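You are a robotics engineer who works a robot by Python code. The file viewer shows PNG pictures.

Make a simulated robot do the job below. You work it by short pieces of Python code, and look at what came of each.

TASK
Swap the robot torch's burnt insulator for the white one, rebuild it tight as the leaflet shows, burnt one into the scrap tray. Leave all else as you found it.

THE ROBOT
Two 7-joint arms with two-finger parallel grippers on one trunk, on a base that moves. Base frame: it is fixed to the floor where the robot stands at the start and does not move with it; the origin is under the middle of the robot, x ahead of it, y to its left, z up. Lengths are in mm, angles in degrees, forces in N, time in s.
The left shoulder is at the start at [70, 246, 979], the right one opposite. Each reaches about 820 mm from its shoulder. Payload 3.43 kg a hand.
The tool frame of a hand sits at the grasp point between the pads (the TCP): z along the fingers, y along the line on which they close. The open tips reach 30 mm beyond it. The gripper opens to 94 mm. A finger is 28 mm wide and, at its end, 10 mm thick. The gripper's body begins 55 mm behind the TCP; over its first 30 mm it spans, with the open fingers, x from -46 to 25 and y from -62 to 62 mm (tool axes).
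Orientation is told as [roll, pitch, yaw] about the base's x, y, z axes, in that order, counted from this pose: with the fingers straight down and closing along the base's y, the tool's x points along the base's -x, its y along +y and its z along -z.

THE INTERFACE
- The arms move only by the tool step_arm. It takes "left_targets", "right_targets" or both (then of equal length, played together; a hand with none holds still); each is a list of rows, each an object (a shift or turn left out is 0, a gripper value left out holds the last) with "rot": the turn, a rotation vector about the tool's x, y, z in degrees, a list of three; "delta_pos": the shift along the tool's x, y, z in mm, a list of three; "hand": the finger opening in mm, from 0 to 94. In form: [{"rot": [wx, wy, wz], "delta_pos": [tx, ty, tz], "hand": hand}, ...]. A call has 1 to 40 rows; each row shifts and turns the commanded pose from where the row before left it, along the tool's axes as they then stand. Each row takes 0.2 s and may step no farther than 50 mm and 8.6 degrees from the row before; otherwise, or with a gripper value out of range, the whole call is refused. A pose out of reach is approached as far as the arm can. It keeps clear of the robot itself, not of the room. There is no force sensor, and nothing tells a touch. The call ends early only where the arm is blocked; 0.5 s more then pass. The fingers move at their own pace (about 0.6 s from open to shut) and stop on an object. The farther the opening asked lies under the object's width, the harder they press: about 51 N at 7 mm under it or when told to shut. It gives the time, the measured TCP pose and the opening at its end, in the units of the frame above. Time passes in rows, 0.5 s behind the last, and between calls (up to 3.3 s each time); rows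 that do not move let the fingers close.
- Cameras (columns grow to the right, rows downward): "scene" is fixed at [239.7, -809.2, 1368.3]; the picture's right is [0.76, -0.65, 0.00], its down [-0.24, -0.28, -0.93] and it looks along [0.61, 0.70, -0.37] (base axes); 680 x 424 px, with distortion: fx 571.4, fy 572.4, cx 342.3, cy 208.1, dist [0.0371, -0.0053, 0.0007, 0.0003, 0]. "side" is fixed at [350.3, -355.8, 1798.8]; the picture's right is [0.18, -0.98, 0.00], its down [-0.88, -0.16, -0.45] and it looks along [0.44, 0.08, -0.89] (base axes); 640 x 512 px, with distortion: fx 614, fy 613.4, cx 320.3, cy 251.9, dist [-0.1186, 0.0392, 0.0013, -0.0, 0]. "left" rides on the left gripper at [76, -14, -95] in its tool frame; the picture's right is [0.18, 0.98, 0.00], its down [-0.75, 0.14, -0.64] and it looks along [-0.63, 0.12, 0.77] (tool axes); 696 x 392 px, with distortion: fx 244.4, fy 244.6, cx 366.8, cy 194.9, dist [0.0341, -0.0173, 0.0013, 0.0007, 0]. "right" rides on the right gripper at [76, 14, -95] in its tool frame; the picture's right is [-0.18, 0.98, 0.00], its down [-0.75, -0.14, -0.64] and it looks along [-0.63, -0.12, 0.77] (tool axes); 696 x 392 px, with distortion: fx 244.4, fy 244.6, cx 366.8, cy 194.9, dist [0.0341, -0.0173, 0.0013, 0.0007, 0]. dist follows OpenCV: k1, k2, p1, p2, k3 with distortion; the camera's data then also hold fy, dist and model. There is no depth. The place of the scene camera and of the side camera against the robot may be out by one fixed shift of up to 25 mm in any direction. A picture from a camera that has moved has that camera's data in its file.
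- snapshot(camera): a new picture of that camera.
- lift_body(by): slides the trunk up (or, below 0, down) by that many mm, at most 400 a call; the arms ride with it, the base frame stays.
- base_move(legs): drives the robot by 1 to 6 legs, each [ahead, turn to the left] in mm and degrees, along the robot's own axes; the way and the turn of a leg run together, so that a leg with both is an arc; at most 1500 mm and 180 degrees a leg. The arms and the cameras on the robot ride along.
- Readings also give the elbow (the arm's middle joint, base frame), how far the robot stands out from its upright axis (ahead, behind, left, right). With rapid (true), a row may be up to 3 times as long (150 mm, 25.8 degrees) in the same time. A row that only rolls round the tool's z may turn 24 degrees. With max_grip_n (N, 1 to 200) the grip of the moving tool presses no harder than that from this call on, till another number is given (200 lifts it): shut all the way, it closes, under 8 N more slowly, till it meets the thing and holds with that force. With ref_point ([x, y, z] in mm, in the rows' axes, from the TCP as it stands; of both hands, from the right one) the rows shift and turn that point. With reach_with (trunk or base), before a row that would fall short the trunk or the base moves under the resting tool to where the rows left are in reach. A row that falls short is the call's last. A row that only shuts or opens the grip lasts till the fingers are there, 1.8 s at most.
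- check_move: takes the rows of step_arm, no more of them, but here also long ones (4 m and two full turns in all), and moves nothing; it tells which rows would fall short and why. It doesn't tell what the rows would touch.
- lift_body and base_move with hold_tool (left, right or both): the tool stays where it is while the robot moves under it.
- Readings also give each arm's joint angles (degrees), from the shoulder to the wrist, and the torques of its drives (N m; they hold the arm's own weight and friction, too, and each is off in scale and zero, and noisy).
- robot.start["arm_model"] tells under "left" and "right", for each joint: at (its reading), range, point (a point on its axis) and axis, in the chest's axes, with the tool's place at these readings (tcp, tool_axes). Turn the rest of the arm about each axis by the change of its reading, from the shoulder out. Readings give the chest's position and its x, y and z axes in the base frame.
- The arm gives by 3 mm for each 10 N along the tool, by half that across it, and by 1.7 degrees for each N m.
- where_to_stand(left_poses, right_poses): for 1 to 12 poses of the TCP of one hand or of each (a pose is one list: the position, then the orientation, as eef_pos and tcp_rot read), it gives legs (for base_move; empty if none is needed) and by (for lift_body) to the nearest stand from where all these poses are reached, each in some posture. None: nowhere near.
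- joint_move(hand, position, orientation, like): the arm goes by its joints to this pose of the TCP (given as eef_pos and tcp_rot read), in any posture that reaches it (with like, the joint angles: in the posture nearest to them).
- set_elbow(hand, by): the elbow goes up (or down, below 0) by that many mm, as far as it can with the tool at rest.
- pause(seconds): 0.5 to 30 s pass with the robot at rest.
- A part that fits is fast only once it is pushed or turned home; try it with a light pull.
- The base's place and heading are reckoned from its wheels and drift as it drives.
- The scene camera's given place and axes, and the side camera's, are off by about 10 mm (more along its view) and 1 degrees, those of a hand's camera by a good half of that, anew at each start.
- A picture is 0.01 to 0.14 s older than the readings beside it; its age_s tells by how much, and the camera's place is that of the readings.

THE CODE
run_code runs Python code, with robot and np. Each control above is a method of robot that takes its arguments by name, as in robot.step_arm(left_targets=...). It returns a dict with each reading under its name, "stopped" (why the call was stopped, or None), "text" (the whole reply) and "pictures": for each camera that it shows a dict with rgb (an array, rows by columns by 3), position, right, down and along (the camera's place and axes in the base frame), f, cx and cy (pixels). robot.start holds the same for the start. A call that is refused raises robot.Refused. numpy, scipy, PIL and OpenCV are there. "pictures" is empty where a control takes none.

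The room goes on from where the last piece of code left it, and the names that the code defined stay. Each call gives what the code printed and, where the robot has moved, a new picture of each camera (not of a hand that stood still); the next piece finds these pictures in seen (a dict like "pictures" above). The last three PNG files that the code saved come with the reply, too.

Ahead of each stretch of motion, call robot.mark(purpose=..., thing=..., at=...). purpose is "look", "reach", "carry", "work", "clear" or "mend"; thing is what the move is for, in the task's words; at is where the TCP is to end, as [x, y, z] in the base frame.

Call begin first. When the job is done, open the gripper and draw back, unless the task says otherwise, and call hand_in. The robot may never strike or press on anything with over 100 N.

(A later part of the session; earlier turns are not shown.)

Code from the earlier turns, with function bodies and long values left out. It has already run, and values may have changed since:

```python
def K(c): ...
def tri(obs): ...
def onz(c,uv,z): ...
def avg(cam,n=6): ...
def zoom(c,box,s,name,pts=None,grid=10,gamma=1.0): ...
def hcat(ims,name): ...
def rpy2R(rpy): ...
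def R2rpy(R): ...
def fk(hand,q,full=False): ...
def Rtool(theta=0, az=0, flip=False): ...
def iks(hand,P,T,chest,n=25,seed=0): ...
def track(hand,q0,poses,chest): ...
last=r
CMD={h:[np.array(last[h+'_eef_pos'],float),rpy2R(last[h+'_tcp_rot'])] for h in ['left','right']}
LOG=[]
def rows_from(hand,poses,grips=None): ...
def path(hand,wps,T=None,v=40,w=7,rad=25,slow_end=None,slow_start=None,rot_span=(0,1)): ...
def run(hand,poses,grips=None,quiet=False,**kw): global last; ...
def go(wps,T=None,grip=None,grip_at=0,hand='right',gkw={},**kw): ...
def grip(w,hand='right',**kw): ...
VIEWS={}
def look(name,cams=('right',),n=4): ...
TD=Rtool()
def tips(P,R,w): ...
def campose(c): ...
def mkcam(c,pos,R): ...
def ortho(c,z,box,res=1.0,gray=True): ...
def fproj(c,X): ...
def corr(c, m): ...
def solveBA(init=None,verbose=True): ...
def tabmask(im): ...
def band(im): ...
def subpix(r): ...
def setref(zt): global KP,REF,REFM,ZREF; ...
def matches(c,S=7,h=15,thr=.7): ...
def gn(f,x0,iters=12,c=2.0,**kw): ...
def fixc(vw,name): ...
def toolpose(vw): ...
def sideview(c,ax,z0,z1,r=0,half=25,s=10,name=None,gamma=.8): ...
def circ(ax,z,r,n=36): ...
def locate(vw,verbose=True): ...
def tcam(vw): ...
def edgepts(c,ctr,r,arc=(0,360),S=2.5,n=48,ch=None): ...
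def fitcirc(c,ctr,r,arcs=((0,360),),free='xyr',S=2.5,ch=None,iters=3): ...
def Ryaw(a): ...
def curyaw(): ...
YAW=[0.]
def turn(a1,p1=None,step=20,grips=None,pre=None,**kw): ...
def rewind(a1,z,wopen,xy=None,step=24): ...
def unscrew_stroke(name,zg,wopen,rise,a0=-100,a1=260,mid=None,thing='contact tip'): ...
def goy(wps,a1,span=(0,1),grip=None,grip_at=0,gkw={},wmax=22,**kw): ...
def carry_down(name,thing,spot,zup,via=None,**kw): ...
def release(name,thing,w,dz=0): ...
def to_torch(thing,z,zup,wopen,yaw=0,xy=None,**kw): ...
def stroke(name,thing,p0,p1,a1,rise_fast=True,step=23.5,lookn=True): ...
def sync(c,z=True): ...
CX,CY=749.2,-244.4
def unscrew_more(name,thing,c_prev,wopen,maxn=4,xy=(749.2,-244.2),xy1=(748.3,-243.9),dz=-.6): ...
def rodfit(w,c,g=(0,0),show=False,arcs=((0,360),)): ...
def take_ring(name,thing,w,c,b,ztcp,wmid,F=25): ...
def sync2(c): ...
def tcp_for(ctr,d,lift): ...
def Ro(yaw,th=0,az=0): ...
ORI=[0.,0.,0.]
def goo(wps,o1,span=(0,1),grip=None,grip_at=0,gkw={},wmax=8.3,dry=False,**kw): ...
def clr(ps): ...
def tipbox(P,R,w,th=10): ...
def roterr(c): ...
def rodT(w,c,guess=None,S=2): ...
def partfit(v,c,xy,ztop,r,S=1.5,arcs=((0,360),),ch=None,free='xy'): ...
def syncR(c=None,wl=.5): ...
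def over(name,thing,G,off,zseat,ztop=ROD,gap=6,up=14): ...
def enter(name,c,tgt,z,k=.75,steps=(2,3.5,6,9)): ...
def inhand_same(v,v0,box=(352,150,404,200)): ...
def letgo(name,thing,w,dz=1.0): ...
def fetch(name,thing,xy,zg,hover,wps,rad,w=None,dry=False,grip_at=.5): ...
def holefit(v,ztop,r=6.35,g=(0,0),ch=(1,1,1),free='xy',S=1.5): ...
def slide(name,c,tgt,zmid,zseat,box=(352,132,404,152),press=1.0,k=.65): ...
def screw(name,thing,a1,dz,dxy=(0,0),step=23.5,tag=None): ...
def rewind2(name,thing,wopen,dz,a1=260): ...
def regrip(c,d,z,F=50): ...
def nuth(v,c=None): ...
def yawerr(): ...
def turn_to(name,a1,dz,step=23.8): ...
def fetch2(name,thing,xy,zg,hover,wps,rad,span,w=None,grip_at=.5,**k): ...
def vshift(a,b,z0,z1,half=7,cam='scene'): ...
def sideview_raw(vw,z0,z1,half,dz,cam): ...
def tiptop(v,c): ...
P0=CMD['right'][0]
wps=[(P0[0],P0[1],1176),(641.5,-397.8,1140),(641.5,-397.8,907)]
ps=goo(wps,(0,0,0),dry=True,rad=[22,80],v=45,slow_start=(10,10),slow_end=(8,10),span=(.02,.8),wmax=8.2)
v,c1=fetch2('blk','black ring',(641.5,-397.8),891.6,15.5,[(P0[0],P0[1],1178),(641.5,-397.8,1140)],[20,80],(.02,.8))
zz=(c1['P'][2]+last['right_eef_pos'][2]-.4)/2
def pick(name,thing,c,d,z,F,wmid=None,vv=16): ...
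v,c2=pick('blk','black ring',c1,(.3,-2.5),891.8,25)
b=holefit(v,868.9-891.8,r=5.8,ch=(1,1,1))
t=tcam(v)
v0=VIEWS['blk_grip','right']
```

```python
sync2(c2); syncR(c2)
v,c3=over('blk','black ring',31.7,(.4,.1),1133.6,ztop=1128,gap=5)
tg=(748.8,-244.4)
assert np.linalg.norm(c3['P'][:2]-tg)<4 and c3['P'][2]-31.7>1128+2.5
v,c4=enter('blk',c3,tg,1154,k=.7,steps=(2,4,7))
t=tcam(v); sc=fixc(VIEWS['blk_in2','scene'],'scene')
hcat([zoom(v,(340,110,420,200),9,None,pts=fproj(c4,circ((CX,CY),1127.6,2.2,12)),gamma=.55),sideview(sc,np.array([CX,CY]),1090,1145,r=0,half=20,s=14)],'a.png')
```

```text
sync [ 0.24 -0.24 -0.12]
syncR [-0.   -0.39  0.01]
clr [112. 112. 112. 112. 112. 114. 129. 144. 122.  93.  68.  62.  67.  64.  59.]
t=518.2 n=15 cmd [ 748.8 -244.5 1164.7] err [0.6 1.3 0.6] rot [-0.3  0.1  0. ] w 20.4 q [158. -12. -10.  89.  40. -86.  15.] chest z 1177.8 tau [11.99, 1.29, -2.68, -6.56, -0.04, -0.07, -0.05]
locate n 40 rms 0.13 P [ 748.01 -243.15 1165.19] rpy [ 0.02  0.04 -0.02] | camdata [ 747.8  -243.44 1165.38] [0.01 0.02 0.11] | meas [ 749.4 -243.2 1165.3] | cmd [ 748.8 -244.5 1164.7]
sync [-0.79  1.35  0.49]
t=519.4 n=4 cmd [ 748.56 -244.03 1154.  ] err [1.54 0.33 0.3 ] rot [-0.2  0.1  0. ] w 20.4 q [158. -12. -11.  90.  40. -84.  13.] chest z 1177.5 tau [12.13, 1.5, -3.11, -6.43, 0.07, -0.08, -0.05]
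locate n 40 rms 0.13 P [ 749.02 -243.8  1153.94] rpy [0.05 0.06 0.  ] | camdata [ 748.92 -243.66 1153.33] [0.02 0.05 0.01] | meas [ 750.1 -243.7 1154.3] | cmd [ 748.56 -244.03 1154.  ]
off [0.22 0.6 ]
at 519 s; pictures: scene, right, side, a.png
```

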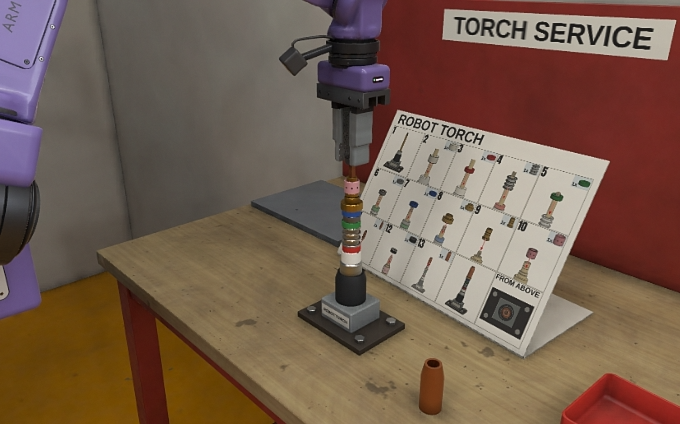

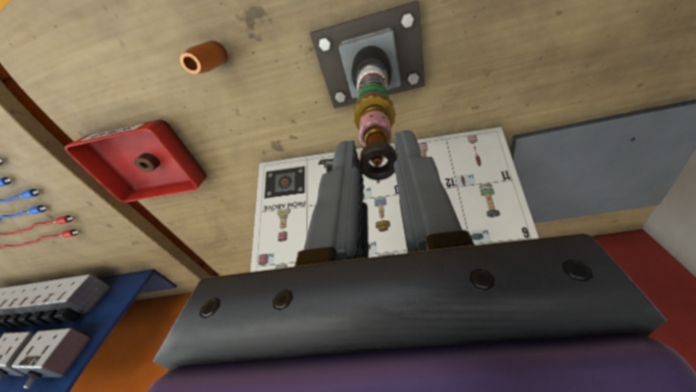

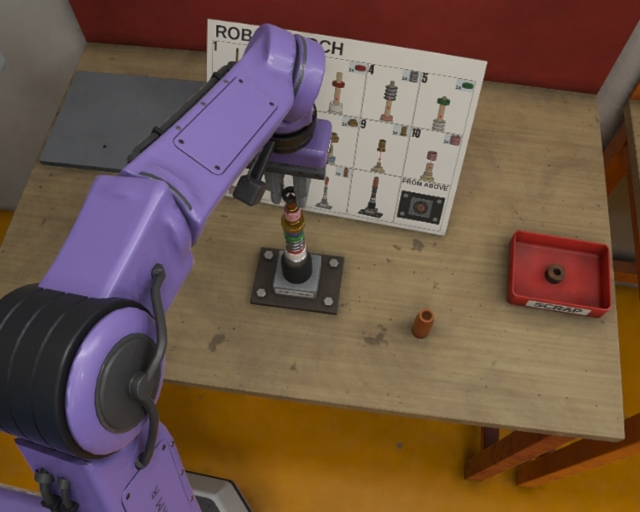

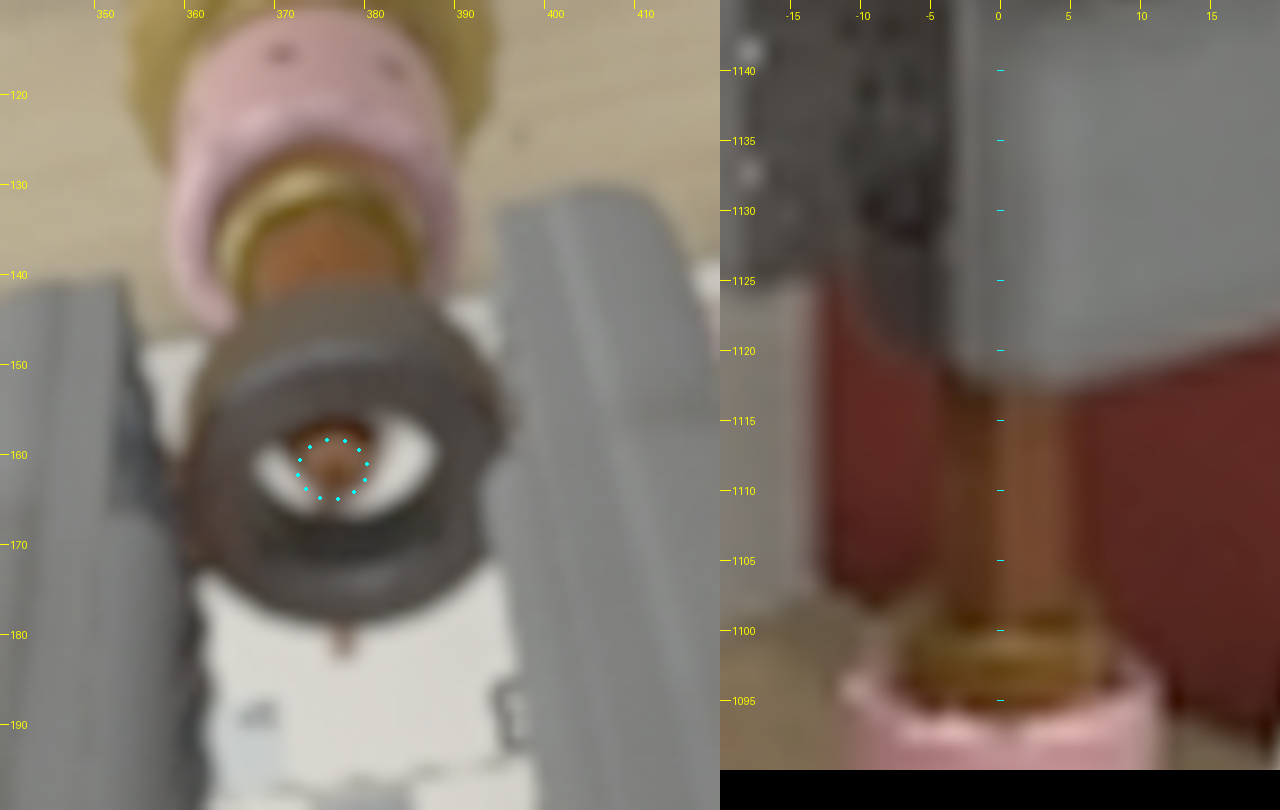

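```python
v,c5=slide('blk',c4,(748.8,-244.5),1143,1133.5,box=(362,140,394,154))
sc=fixc(VIEWS['blk_seat2','scene'],'scene')
hcat([zoom(v,(340,110,420,200),7,None,gamma=.55),zoom(VIEWS['blk_grip','right'],(340,110,420,200),7,None,gamma=.55),sideview(sc,np.array([CX,CY]),1085,1135,r=0,half=20,s=12)],'a.png')
```

```text
sync [ 0.46  0.23 -0.06]
t=520.5 n=4 cmd [ 748.88 -244.25 1143.  ] err [ 1.02 -0.75  1.6 ] rot [-0.3  0.2  0. ] w 20.4 q [157. -12. -11.  90.  40. -82.  12.] chest z 1177.5 tau [12.02, 2.33, -3.05, -6.95, -0.04, 0.18, -0.05]
locate n 38 rms 0.13 P [ 749.41 -244.71 1143.1 ] rpy [-0.    0.15  0.04] | camdata [ 749.84 -244.78 1142.42] [0.04 0.05 0.11] | meas [ 749.9 -245.  1144.6] | cmd [ 748.88 -244.25 1143.  ]
shift (np.int64(2), np.int64(3), 0.78) lag 0.10378021851397534 off [ 0.61 -0.21]
CAUGHT?
Traceback (most recent call last):
  File "code158", line 2, in <module>
    sc=fixc(VIEWS['blk_seat2','scene'],'scene')
            ~~~~~^^^^^^^^^^^^^^^^^^^^^
KeyError: ('blk_seat2', 'scene')
at 521 s; pictures: scene, right, side
```

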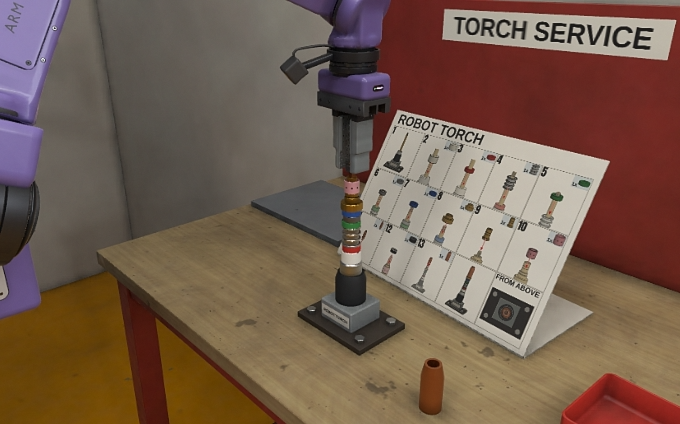

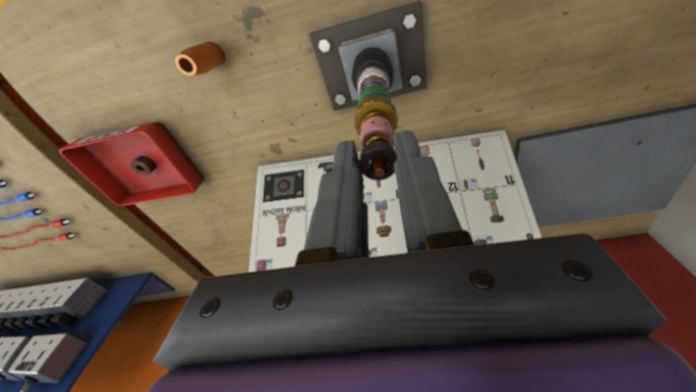

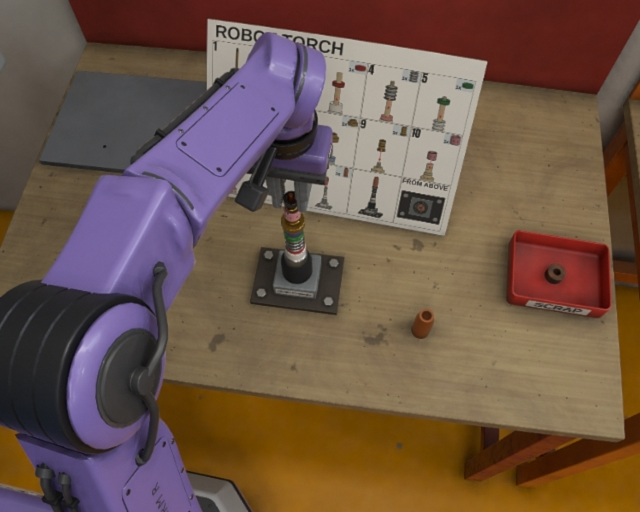

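```python
hcat([zoom(VIEWS[n,'right'],(340,110,420,200),9,None,gamma=.5) for n in ('blk_in2','blk_mid2')],'a.png')
```

```text
at 521 s; pictures: a.png
```

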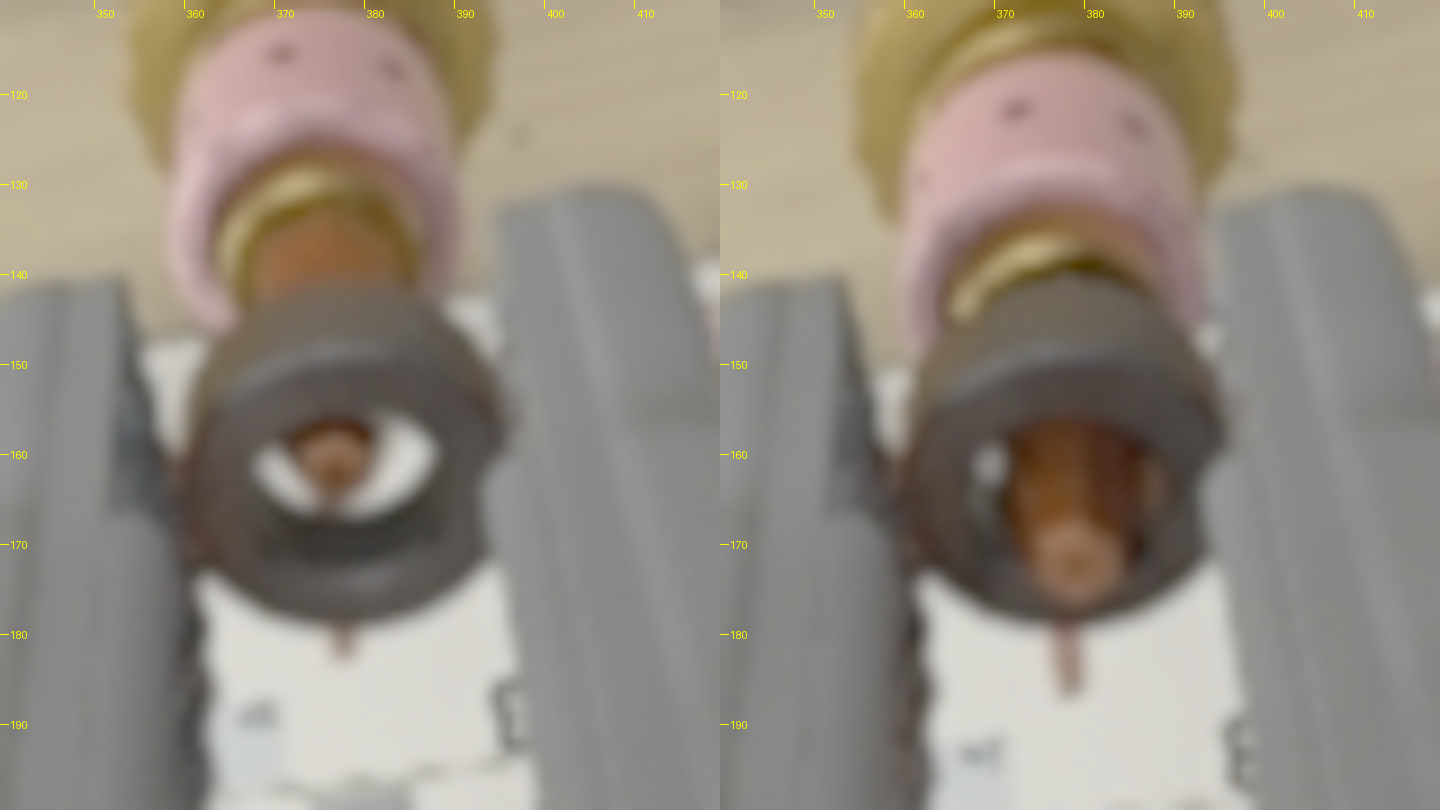

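```python
v,c5=slide('blk',c5,(749.0,-244.45),None,1133.5,box=(362,146,394,156))
sc=fixc(VIEWS['blk_seat2','scene'],'scene')
hcat([zoom(v,(340,110,420,200),7,None,gamma=.55),zoom(VIEWS['blk_grip','right'],(340,110,420,200),7,None,gamma=.55),sideview(sc,np.array([CX,CY]),1085,1135,r=0,half=20,s=12)],'a.png')
```

```text
sync [ 0.54 -0.46  0.1 ]
t=521.6 n=3 cmd [ 749.15 -244.54 1132.5 ] err [ 1.65 -0.56  1.9 ] rot [-0.2 -0.2 -0. ] w 20.4 q [156. -12. -10.  91.  38. -79.  12.] chest z 1177.7 tau [10.65, 2.03, -1.76, -4.74, -0.02, -0.2, 0.02]
locate n 38 rms 0.19 P [ 749.32 -244.58 1134.07] rpy [-0.08 -0.08  0.01] | camdata [ 750.11 -245.79 1134.61] [-0.05 -0.23  0.14] | meas [ 750.8 -245.1 1134.4] | cmd [ 749.15 -244.54 1132.5 ]
shift (np.int64(1), np.int64(0), 0.79) lag 1.5740156808928987 off [ 0.32 -0.13]
at 522 s; pictures: scene, right, side, a.png
```

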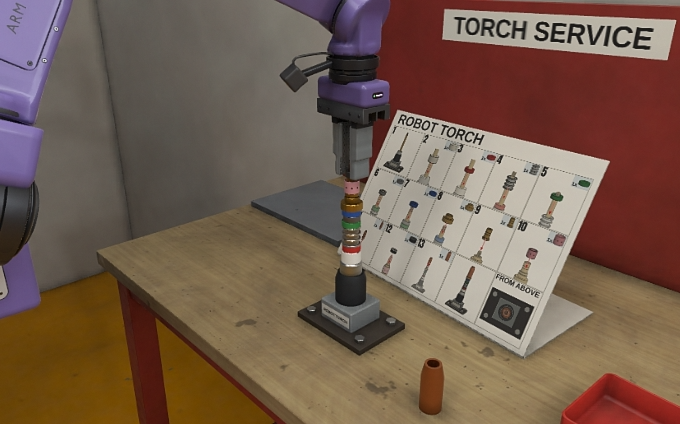

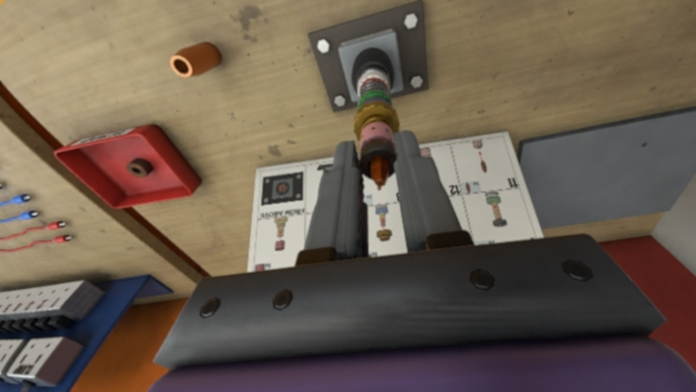

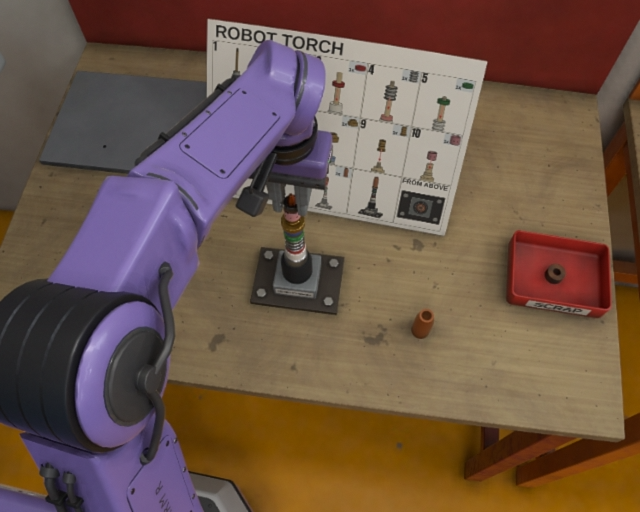

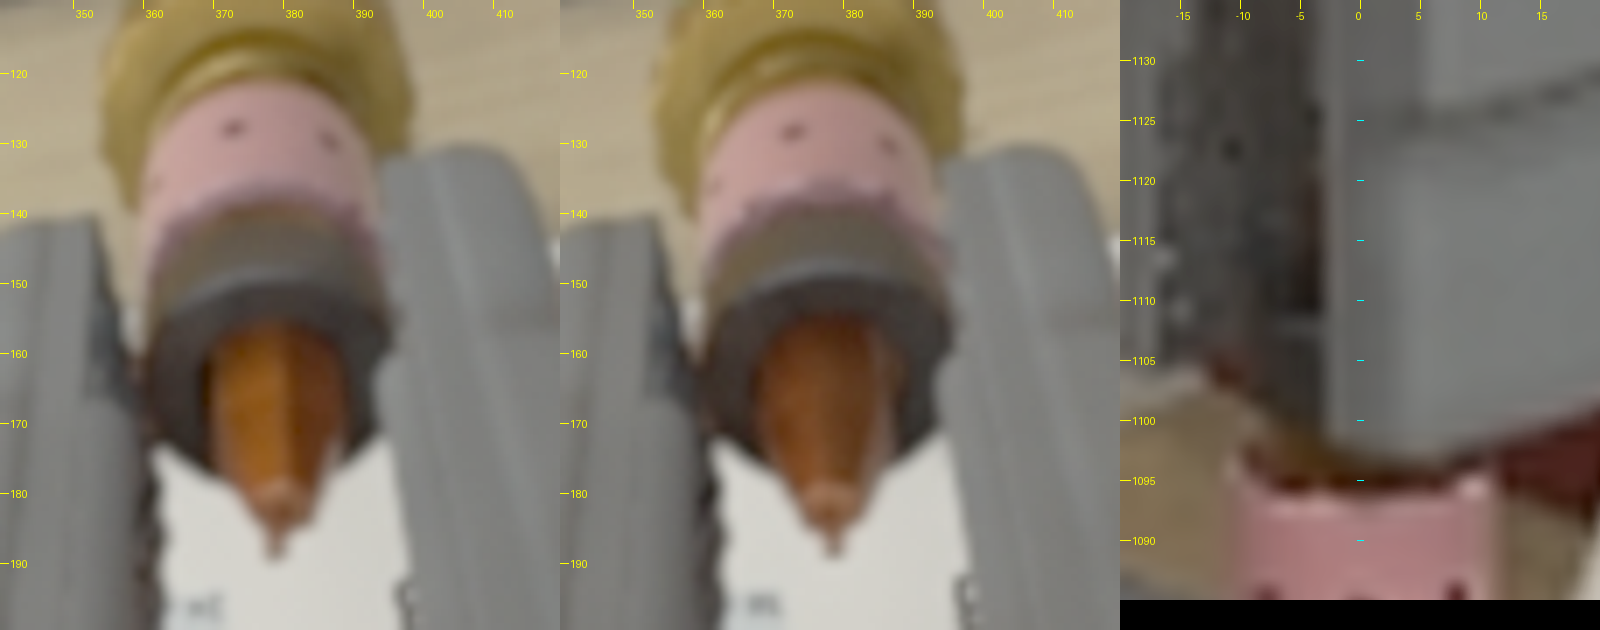

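```python
v,c6=letgo('blk','black ring',32,dz=1.2)
P0=CMD['right'][0]; vr=v
v,c1=fetch('noz','nozzle',(702.4,-451.2),900.2,61,[(P0[0],P0[1],1172),(702.4,-451.2,1140)],[18,90],w=42,grip_at=.4)
zz=(c1['P'][2]+last['right_eef_pos'][2]-.4)/2
b=holefit(v,925.6-zz,r=7.6,ch=(1,1,1),free='xyr'); print(b[:2]); t=tcam(v)
look('noz_pre2',('scene',),n=12)
hcat([zoom(v,(330,80,430,190),7,None,pts=np.r_[b[2],fproj(t,circ(b[0][:2],859.9-zz,14.5))],gamma=.7)]+[sideview(fixc(VIEWS[n,'scene'],'scene'),np.array([CX,CY]),1080,1140,r=0,half=20,s=13) for n in ('noz_pre2','blk_open')],'a.png')
```

```text
t=522.6 n=2 cmd [ 749.15 -244.54 1133.7 ] err [ 0.15 -1.36 -0.6 ] rot [-0.3 -0.1 -0. ] w 31.4 q [156. -12. -10.  92.  38. -79.  12.] chest z 1178.1 tau [12.79, 2.15, -2.78, -6.64, 0.0, -0.16, -0.01]
locate n 38 rms 0.2 P [ 749.3  -244.48 1133.04] rpy [-0.08 -0.06  0.04] | camdata [ 749.63 -245.66 1132.56] [-0.05 -0.18  0.1 ] | meas [ 749.3 -245.9 1133.1] | cmd [ 749.15 -244.54 1133.7 ]
sync [ 0.15  0.06 -0.66]
syncR [-0.19 -0.08  0.02]
clr [ 42.  52.  56.  53.  78. 113. 147. 152. 147. 145. 145. 145. 145.]
t=525.9 n=13 cmd [ 702.4 -451.2  961.2] err [-0.3 -0.4  0.6] rot [ 0.1  0.1 -0. ] w 41.7 q [141.  13. -23.  97.  20. -50. -18.] chest z 1178.1 tau [12.58, -4.36, -1.08, -5.03, -0.07, -0.08, -0.04]
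locate n 15 rms 0.37 P [ 701.95 -451.68  960.71] rpy [ 0.24  0.25 -0.  ] | camdata [ 701.04 -451.28  961.3 ] [0.29 0.17 0.1 ] | meas [ 702.1 -451.6  961.8] | cmd [ 702.4 -451.2  961.2]
(array([  0.12,   0.62, -35.45,   7.63]), 0.03255657435250958)
at 526 s; pictures: scene, right, side, a.png
```

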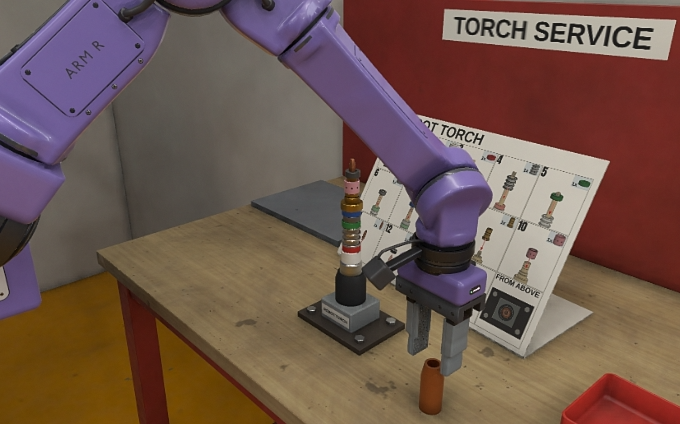

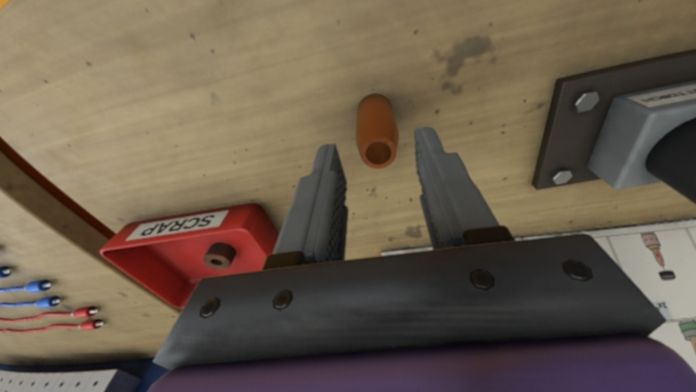

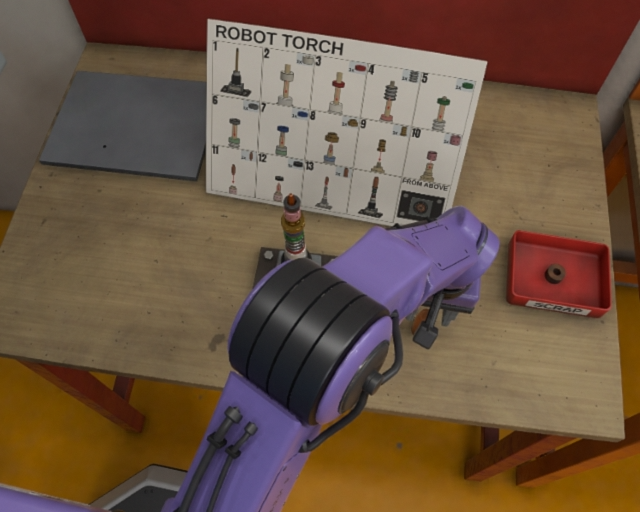

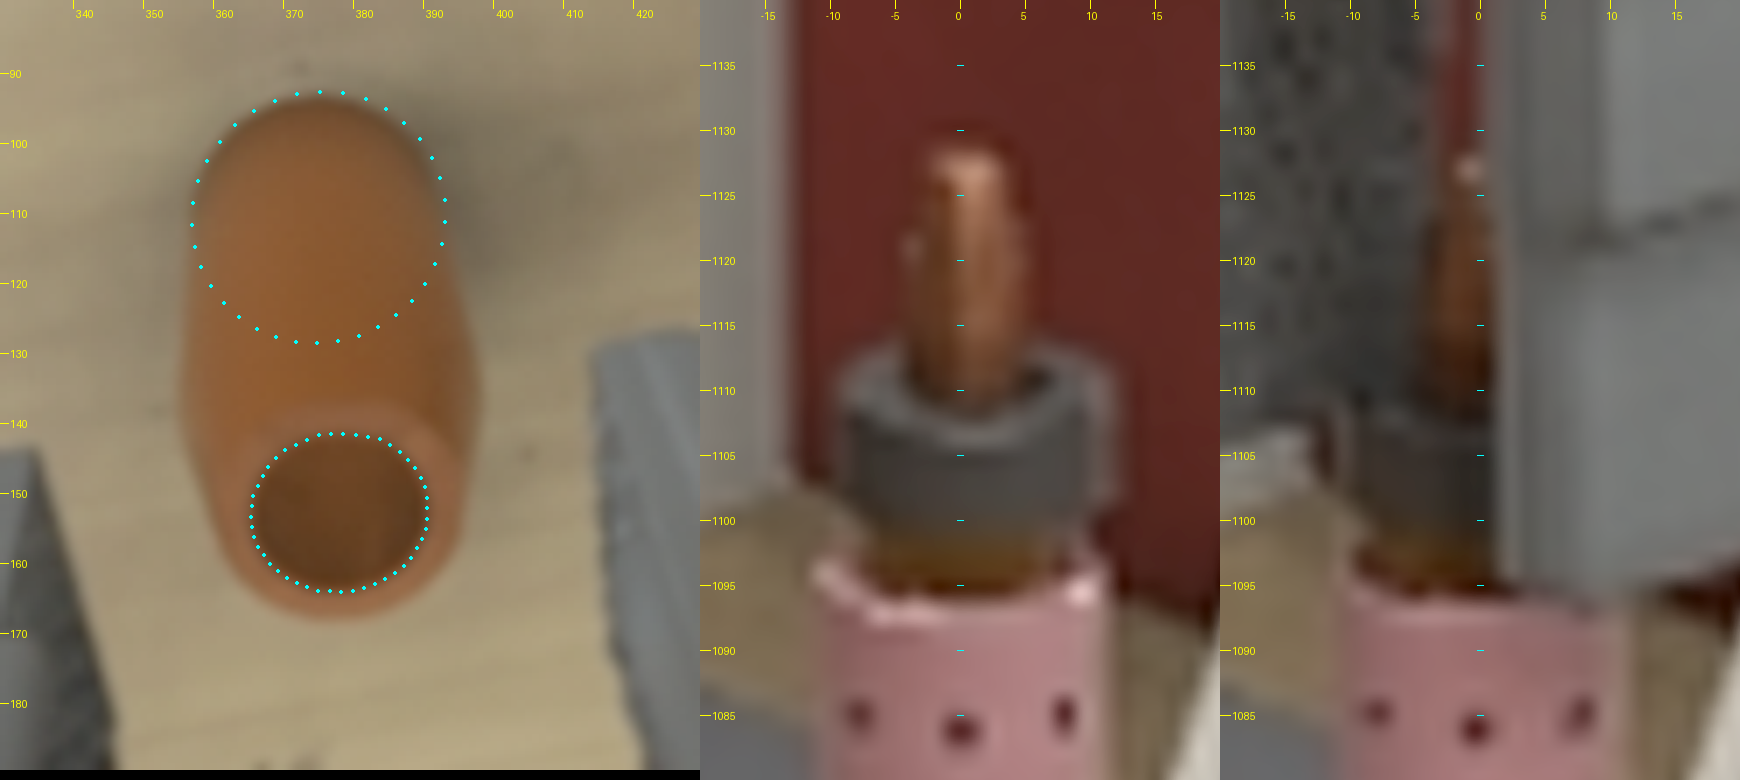

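```python
c1['P'][2]=zz
v,c2=pick('noz','nozzle',c1,(0,.5),900.2,51,vv=25)
b=holefit(v,925.6-900.2,r=7.6,ch=(1,1,1)); print(b[:2]); t=tcam(v)
for n in ('v5','v6','v7','noz_down','noz_rel'):
    w=VIEWS[n,'right']; c=locate(w,False); print(n,np.round(c['P'],2),np.round(R2rpy(c['R']),2),w.get('w'),w['cmd'][0])
hcat([zoom(w,(330,120,430,250),5,None,gamma=.7) for w in (v,VIEWS['noz_down','right'],VIEWS['v7','right'])],'a.png')
```

```text
sync [-0.45 -0.48 -0.15]
syncR [ 0.17  0.17 -0.  ]
t=527.8 n=7 cmd [ 701.95 -451.18  900.2 ] err [-0.45 -0.62  2.2 ] rot [-0.1 -0.2  0.1] w 28.5 q [133.  16. -21.  96.  19. -41. -22.] chest z 1178.1 tau [13.15, -5.04, -1.27, -4.69, 0.0, 0.01, 0.02]
locate n 10 rms 0.53 P [ 700.49 -452.24  900.6 ] rpy [ 0.08 -0.27  0.06] | camdata [ 700.52 -452.27  900.42] [ 0.09 -0.18  0.06] | meas [ 701.5 -451.8  902.4] | cmd [ 701.95 -451.18  900.2 ]
(array([ 0.58,  0.31, 25.4 ,  7.6 ]), 0.048613375777594836)
v5 [ 749.68 -244.21 1107.3 ] [-0.12  0.29  0.08] 28.4 [ 748.3 -243.3 1114. ]
v6 [ 749.79 -243.69 1122.54] [-0.03 -0.15  0.11] 28.4 [ 748.3 -243.3 1123. ]
v7 [ 702.01 -451.51  904.84] [-0.08 -0.2   0.12] 28.4 [ 700. -450.  904.]
noz_down [ 701.76 -451.38  900.24] [-0.03 -0.27  0.11] 28.4 [ 700.  -450.   897.6]
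noz_rel [ 701.96 -451.44  897.54] [-0.06 -0.21  0.04] 42.2 [ 700.  -450.   897.6]
at 528 s; pictures: scene, right, side, a.png
```

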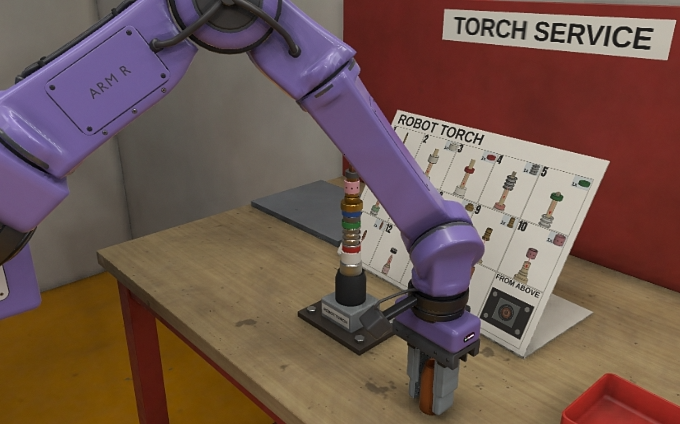

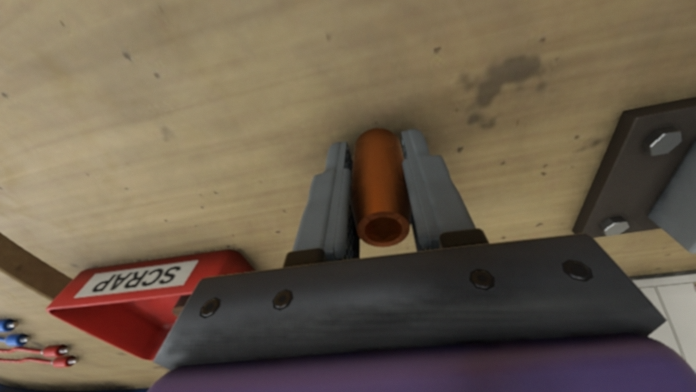

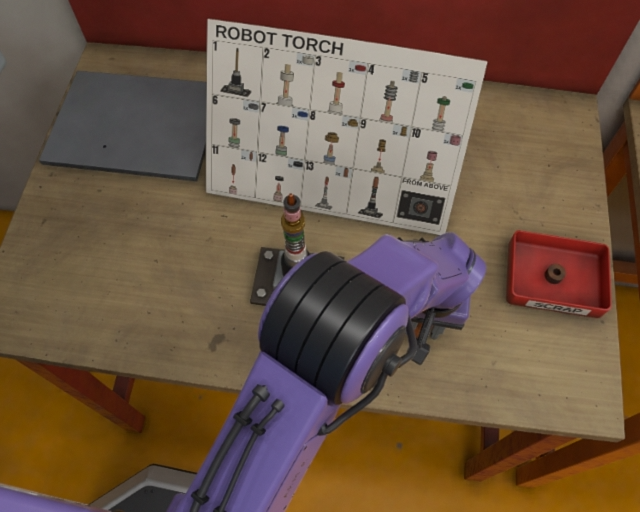

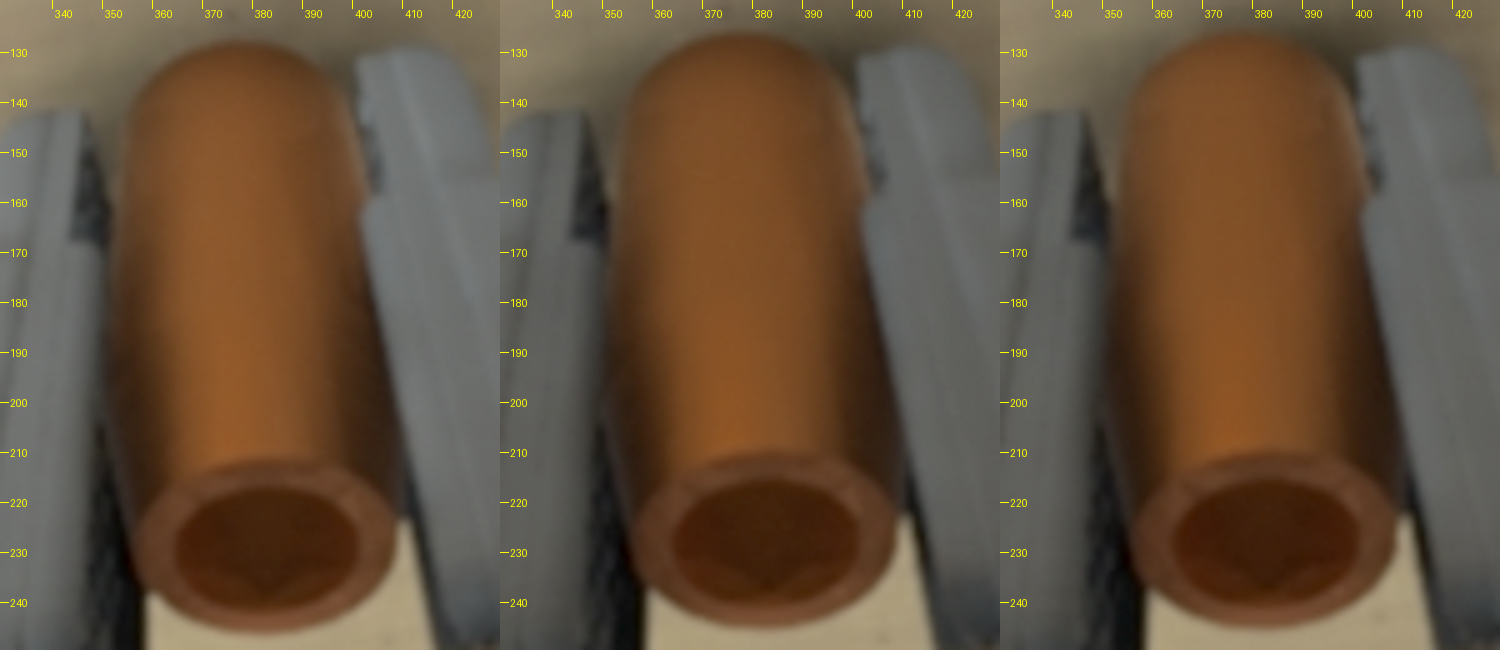

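```python
c2['P'][2]=900.9; sync(c2); syncR(c2)
v,c3=over('noz','nozzle',41.0,(.7,.1),1106.2,ztop=1128,gap=5)
tg=(748.6,-244.6)
assert np.linalg.norm(c3['P'][:2]-tg)<4 and c3['P'][2]-41>1128+2
v,c4=enter('noz',c3,tg,1155,k=.7,steps=(3,7,11,15))
look('noz_in2',('scene',),n=10)
t=tcam(v); sc=fixc(VIEWS['noz_in2','scene'],'scene'); print(roterr(c4))
hcat([zoom(v,(335,85,425,185),8,None,pts=np.r_[fproj(c4,circ((CX,CY),1096.5,11)),fproj(t,circ((1.1,.2),-41,14.5))],gamma=.7),sideview(sc,np.array([CX,CY]),1085,1142,r=0,half=25,s=14)],'a.png')
```

```text
sync [-1.46 -1.06  0.7 ]
syncR [-0.01 -0.23  0.08]
clr [146. 146. 146. 146. 146. 152. 168. 165. 139. 105.  79.  71.  75.  73.  67.]
t=531.4 n=15 cmd [ 748.5 -244.5 1174. ] err [ 4.2  1.1 -1.2] rot [-0.2  0.3  0. ] w 28.5 q [158. -11.  -9.  87.  40. -88.  17.] chest z 1178.4 tau [13.5, 1.17, -2.57, -6.92, -0.02, -0.08, -0.04]
locate n 42 rms 0.15 P [ 751.63 -242.28 1172.62] rpy [ 0.01  0.27 -0.02] | camdata [ 751.27 -241.98 1172.89] [0.16 0.2  0.04] | meas [ 752.7 -243.4 1172.8] | cmd [ 748.5 -244.5 1174. ]
sync [ 3.13  2.22 -1.38]
t=532.8 n=5 cmd [ 749.51 -243.9  1155.  ] err [ 1.19 -0.6   0.6 ] rot [-0.3  0.3  0. ] w 28.5 q [158. -11.  -9.  89.  38. -84.  15.] chest z 1178.4 tau [12.56, 1.58, -2.64, -6.79, -0.06, -0.08, -0.04]
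locate n 41 rms 0.11 P [ 749.15 -243.54 1154.51] rpy [0.04 0.29 0.01] | camdata [ 749.01 -243.9  1155.26] [0.03 0.25 0.11] | meas [ 750.7 -244.5 1155.6] | cmd [ 749.51 -243.9  1155.  ]
off [0.55 1.06]
[0.04 0.29 0.01]
at 533 s; pictures: scene, right, side, a.png
```

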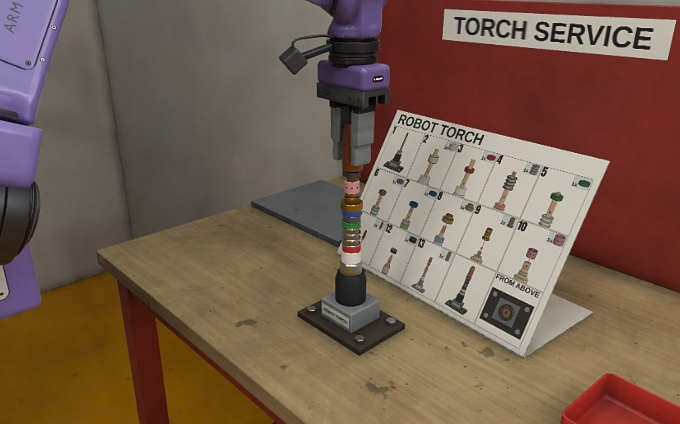

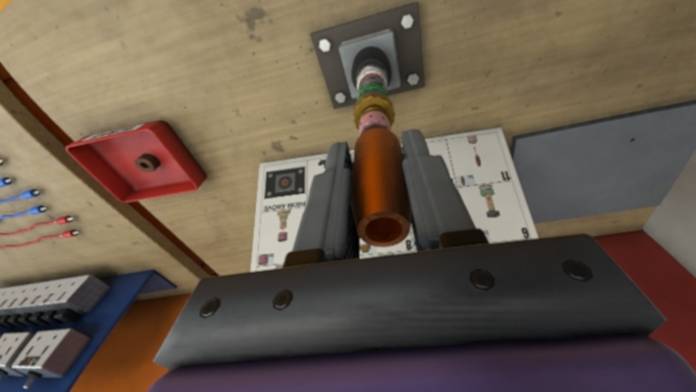

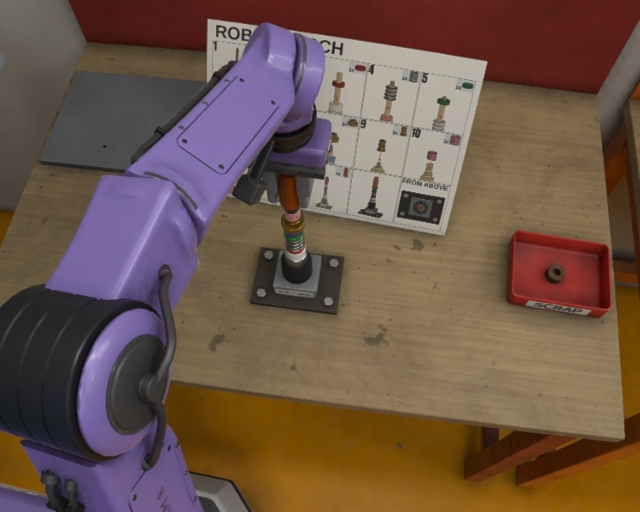

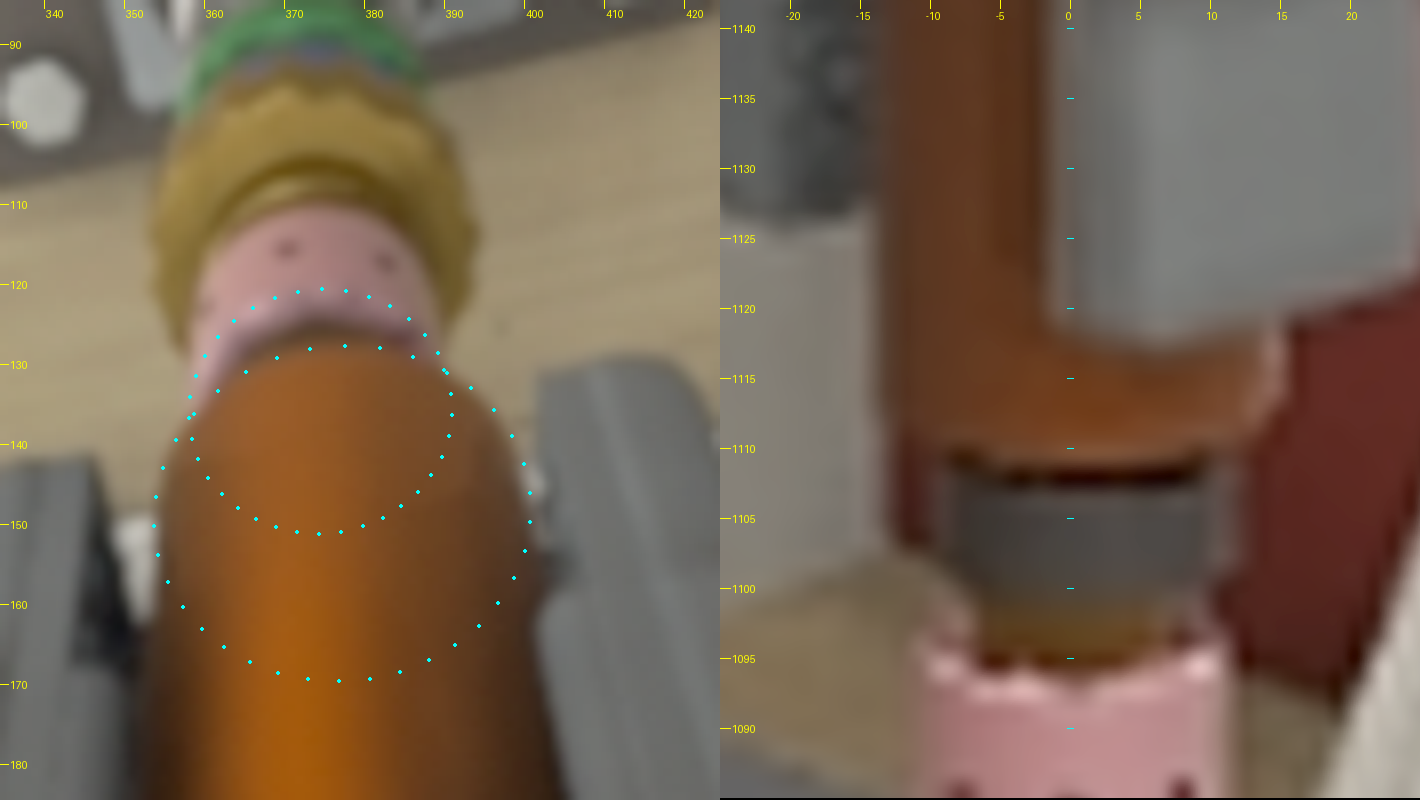

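```python
ims=[sideview(fixc(VIEWS['noz_in2','scene'],'scene'),np.array([CX,CY]),1090,1135,r=0,half=22,s=14)]
ims+=[sideview(fixc(VIEWS[n,'scene'],'scene'),np.array([CX,CY]),z0,z0+45,r=0,half=22,s=14) for n,z0 in (('v5',1043),('v6',1058))]
hcat(ims,'a.png')
ims=[sideview(fixc(VIEWS[n,'scene'],'scene'),np.array([CX,CY]),1040,1140,r=0,half=22,s=9) for n in ('v2','v3')]
hcat(ims,'b.png')
for i in range(len(LOG)):
    L=LOG[i]; r=L['r']
    if L['hand']=='right' and r['time_s']<40: print(i,r['time_s'],np.round(L['cmd'][0],1),r['right_eef_pos'],r['right_grip_width'],r['right_joint torques'])
```

```text
0 7.7 [ 752. -238. 1182.] [749.5, -238.4, 1182.8] 59.9 [13.41, -2.4, 7.86, -2.47, -0.04, -0.06, -0.05]
1 9.3 [ 748.7 -244.8 1106. ] [751.1, -246.8, 1106.2] 43.9 [13.44, -1.53, 8.05, -1.65, -0.07, -0.07, -0.05]
2 9.9 [ 748.3 -243.3 1106. ] [750.3, -244.6, 1105.7] 28.4 [13.99, -2.54, 7.98, -2.03, 0.06, -0.16, -0.02]
3 11.1 [ 748.3 -243.3 1114. ] [751.3, -244.5, 1107.7] 28.4 [20.39, -2.84, 13.23, -3.87, -0.17, 0.01, 0.01]
4 12.2 [ 748.3 -243.3 1123. ] [750.0, -243.1, 1122.6] 28.4 [14.73, -2.66, 8.37, -2.28, 0.02, -0.18, -0.01]
5 16.2 [ 700. -450.  904.] [704.1, -451.1, 906.2] 28.4 [10.35, -2.35, 8.47, -0.05, -0.07, -0.08, -0.05]
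6 16.9 [ 700.  -450.   897.6] [702.5, -451.3, 900.5] 28.4 [8.93, -1.36, 7.2, 0.25, 0.08, -0.07, -0.04]
7 17.4 [ 700.  -450.   897.6] [703.3, -451.6, 898.1] 42.2 [10.24, -1.94, 8.29, -0.01, -0.06, -0.1, -0.02]
8 20.9 [ 748.3 -243.3 1134. ] [749.0, -243.6, 1134.0] 36.5 [13.43, -1.75, 8.37, -1.84, -0.06, -0.21, 0.03]
9 21.9 [ 748.3 -243.6 1135. ] [750.6, -244.7, 1133.7] 20.7 [13.71, -1.8, 8.02, -1.9, -0.01, -0.13, -0.02]
10 22.8 [ 748.3 -243.6 1143. ] [749.5, -244.6, 1142.5] 21.4 [14.27, -2.64, 7.73, -2.47, 0.08, -0.23, 0.0]
11 26.2 [ 640. -395.  891.] [642.7, -397.5, 891.9] 20.6 [7.82, -3.53, 7.66, 0.45, -0.09, -0.09, -0.05]
12 26.8 [ 640. -395.  891.] [642.8, -397.7, 891.7] 29.8 [8.11, -4.22, 7.9, 0.61, 0.0, -0.14, -0.01]
13 30.3 [ 748.3 -243.6 1137.5] [748.9, -245.2, 1138.9] 24.5 [13.27, -1.79, 7.97, -1.97, -0.07, -0.07, -0.04]
14 30.9 [ 748.3 -243.6 1136.5] [749.0, -245.4, 1138.4] 8.8 [12.27, -2.27, 7.07, -2.03, 0.04, -0.1, -0.06]
15 32.0 [ 748.3 -243.6 1146. ] [749.3, -245.5, 1138.5] 8.8 [21.85, -2.1, 13.28, -5.33, -0.65, -0.56, -0.11]
16 34.3 [ 748.3 -243.6 1138. ] [751.0, -247.0, 1137.9] 8.8 [13.71, -2.79, 8.71, 0.19, 0.61, 0.27, -0.03]
17 36.4 [ 748.3 -243.6 1140. ] [751.7, -244.6, 1138.2] 8.8 [15.9, 1.35, 9.48, 0.44, -0.09, -0.46, -0.04]
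18 37.4 [ 748.3 -243.6 1141. ] [751.3, -244.3, 1138.4] 8.8 [17.53, 0.34, 10.77, -0.21, -0.09, -0.5, -0.05]
19 38.2 [ 748.3 -243.6 1137.5] [749.3, -244.7, 1137.5] 18.7 [14.26, 0.52, 7.85, 0.49, 0.07, -0.1, 0.02]
at 533 s; pictures: a.png, b.png
```

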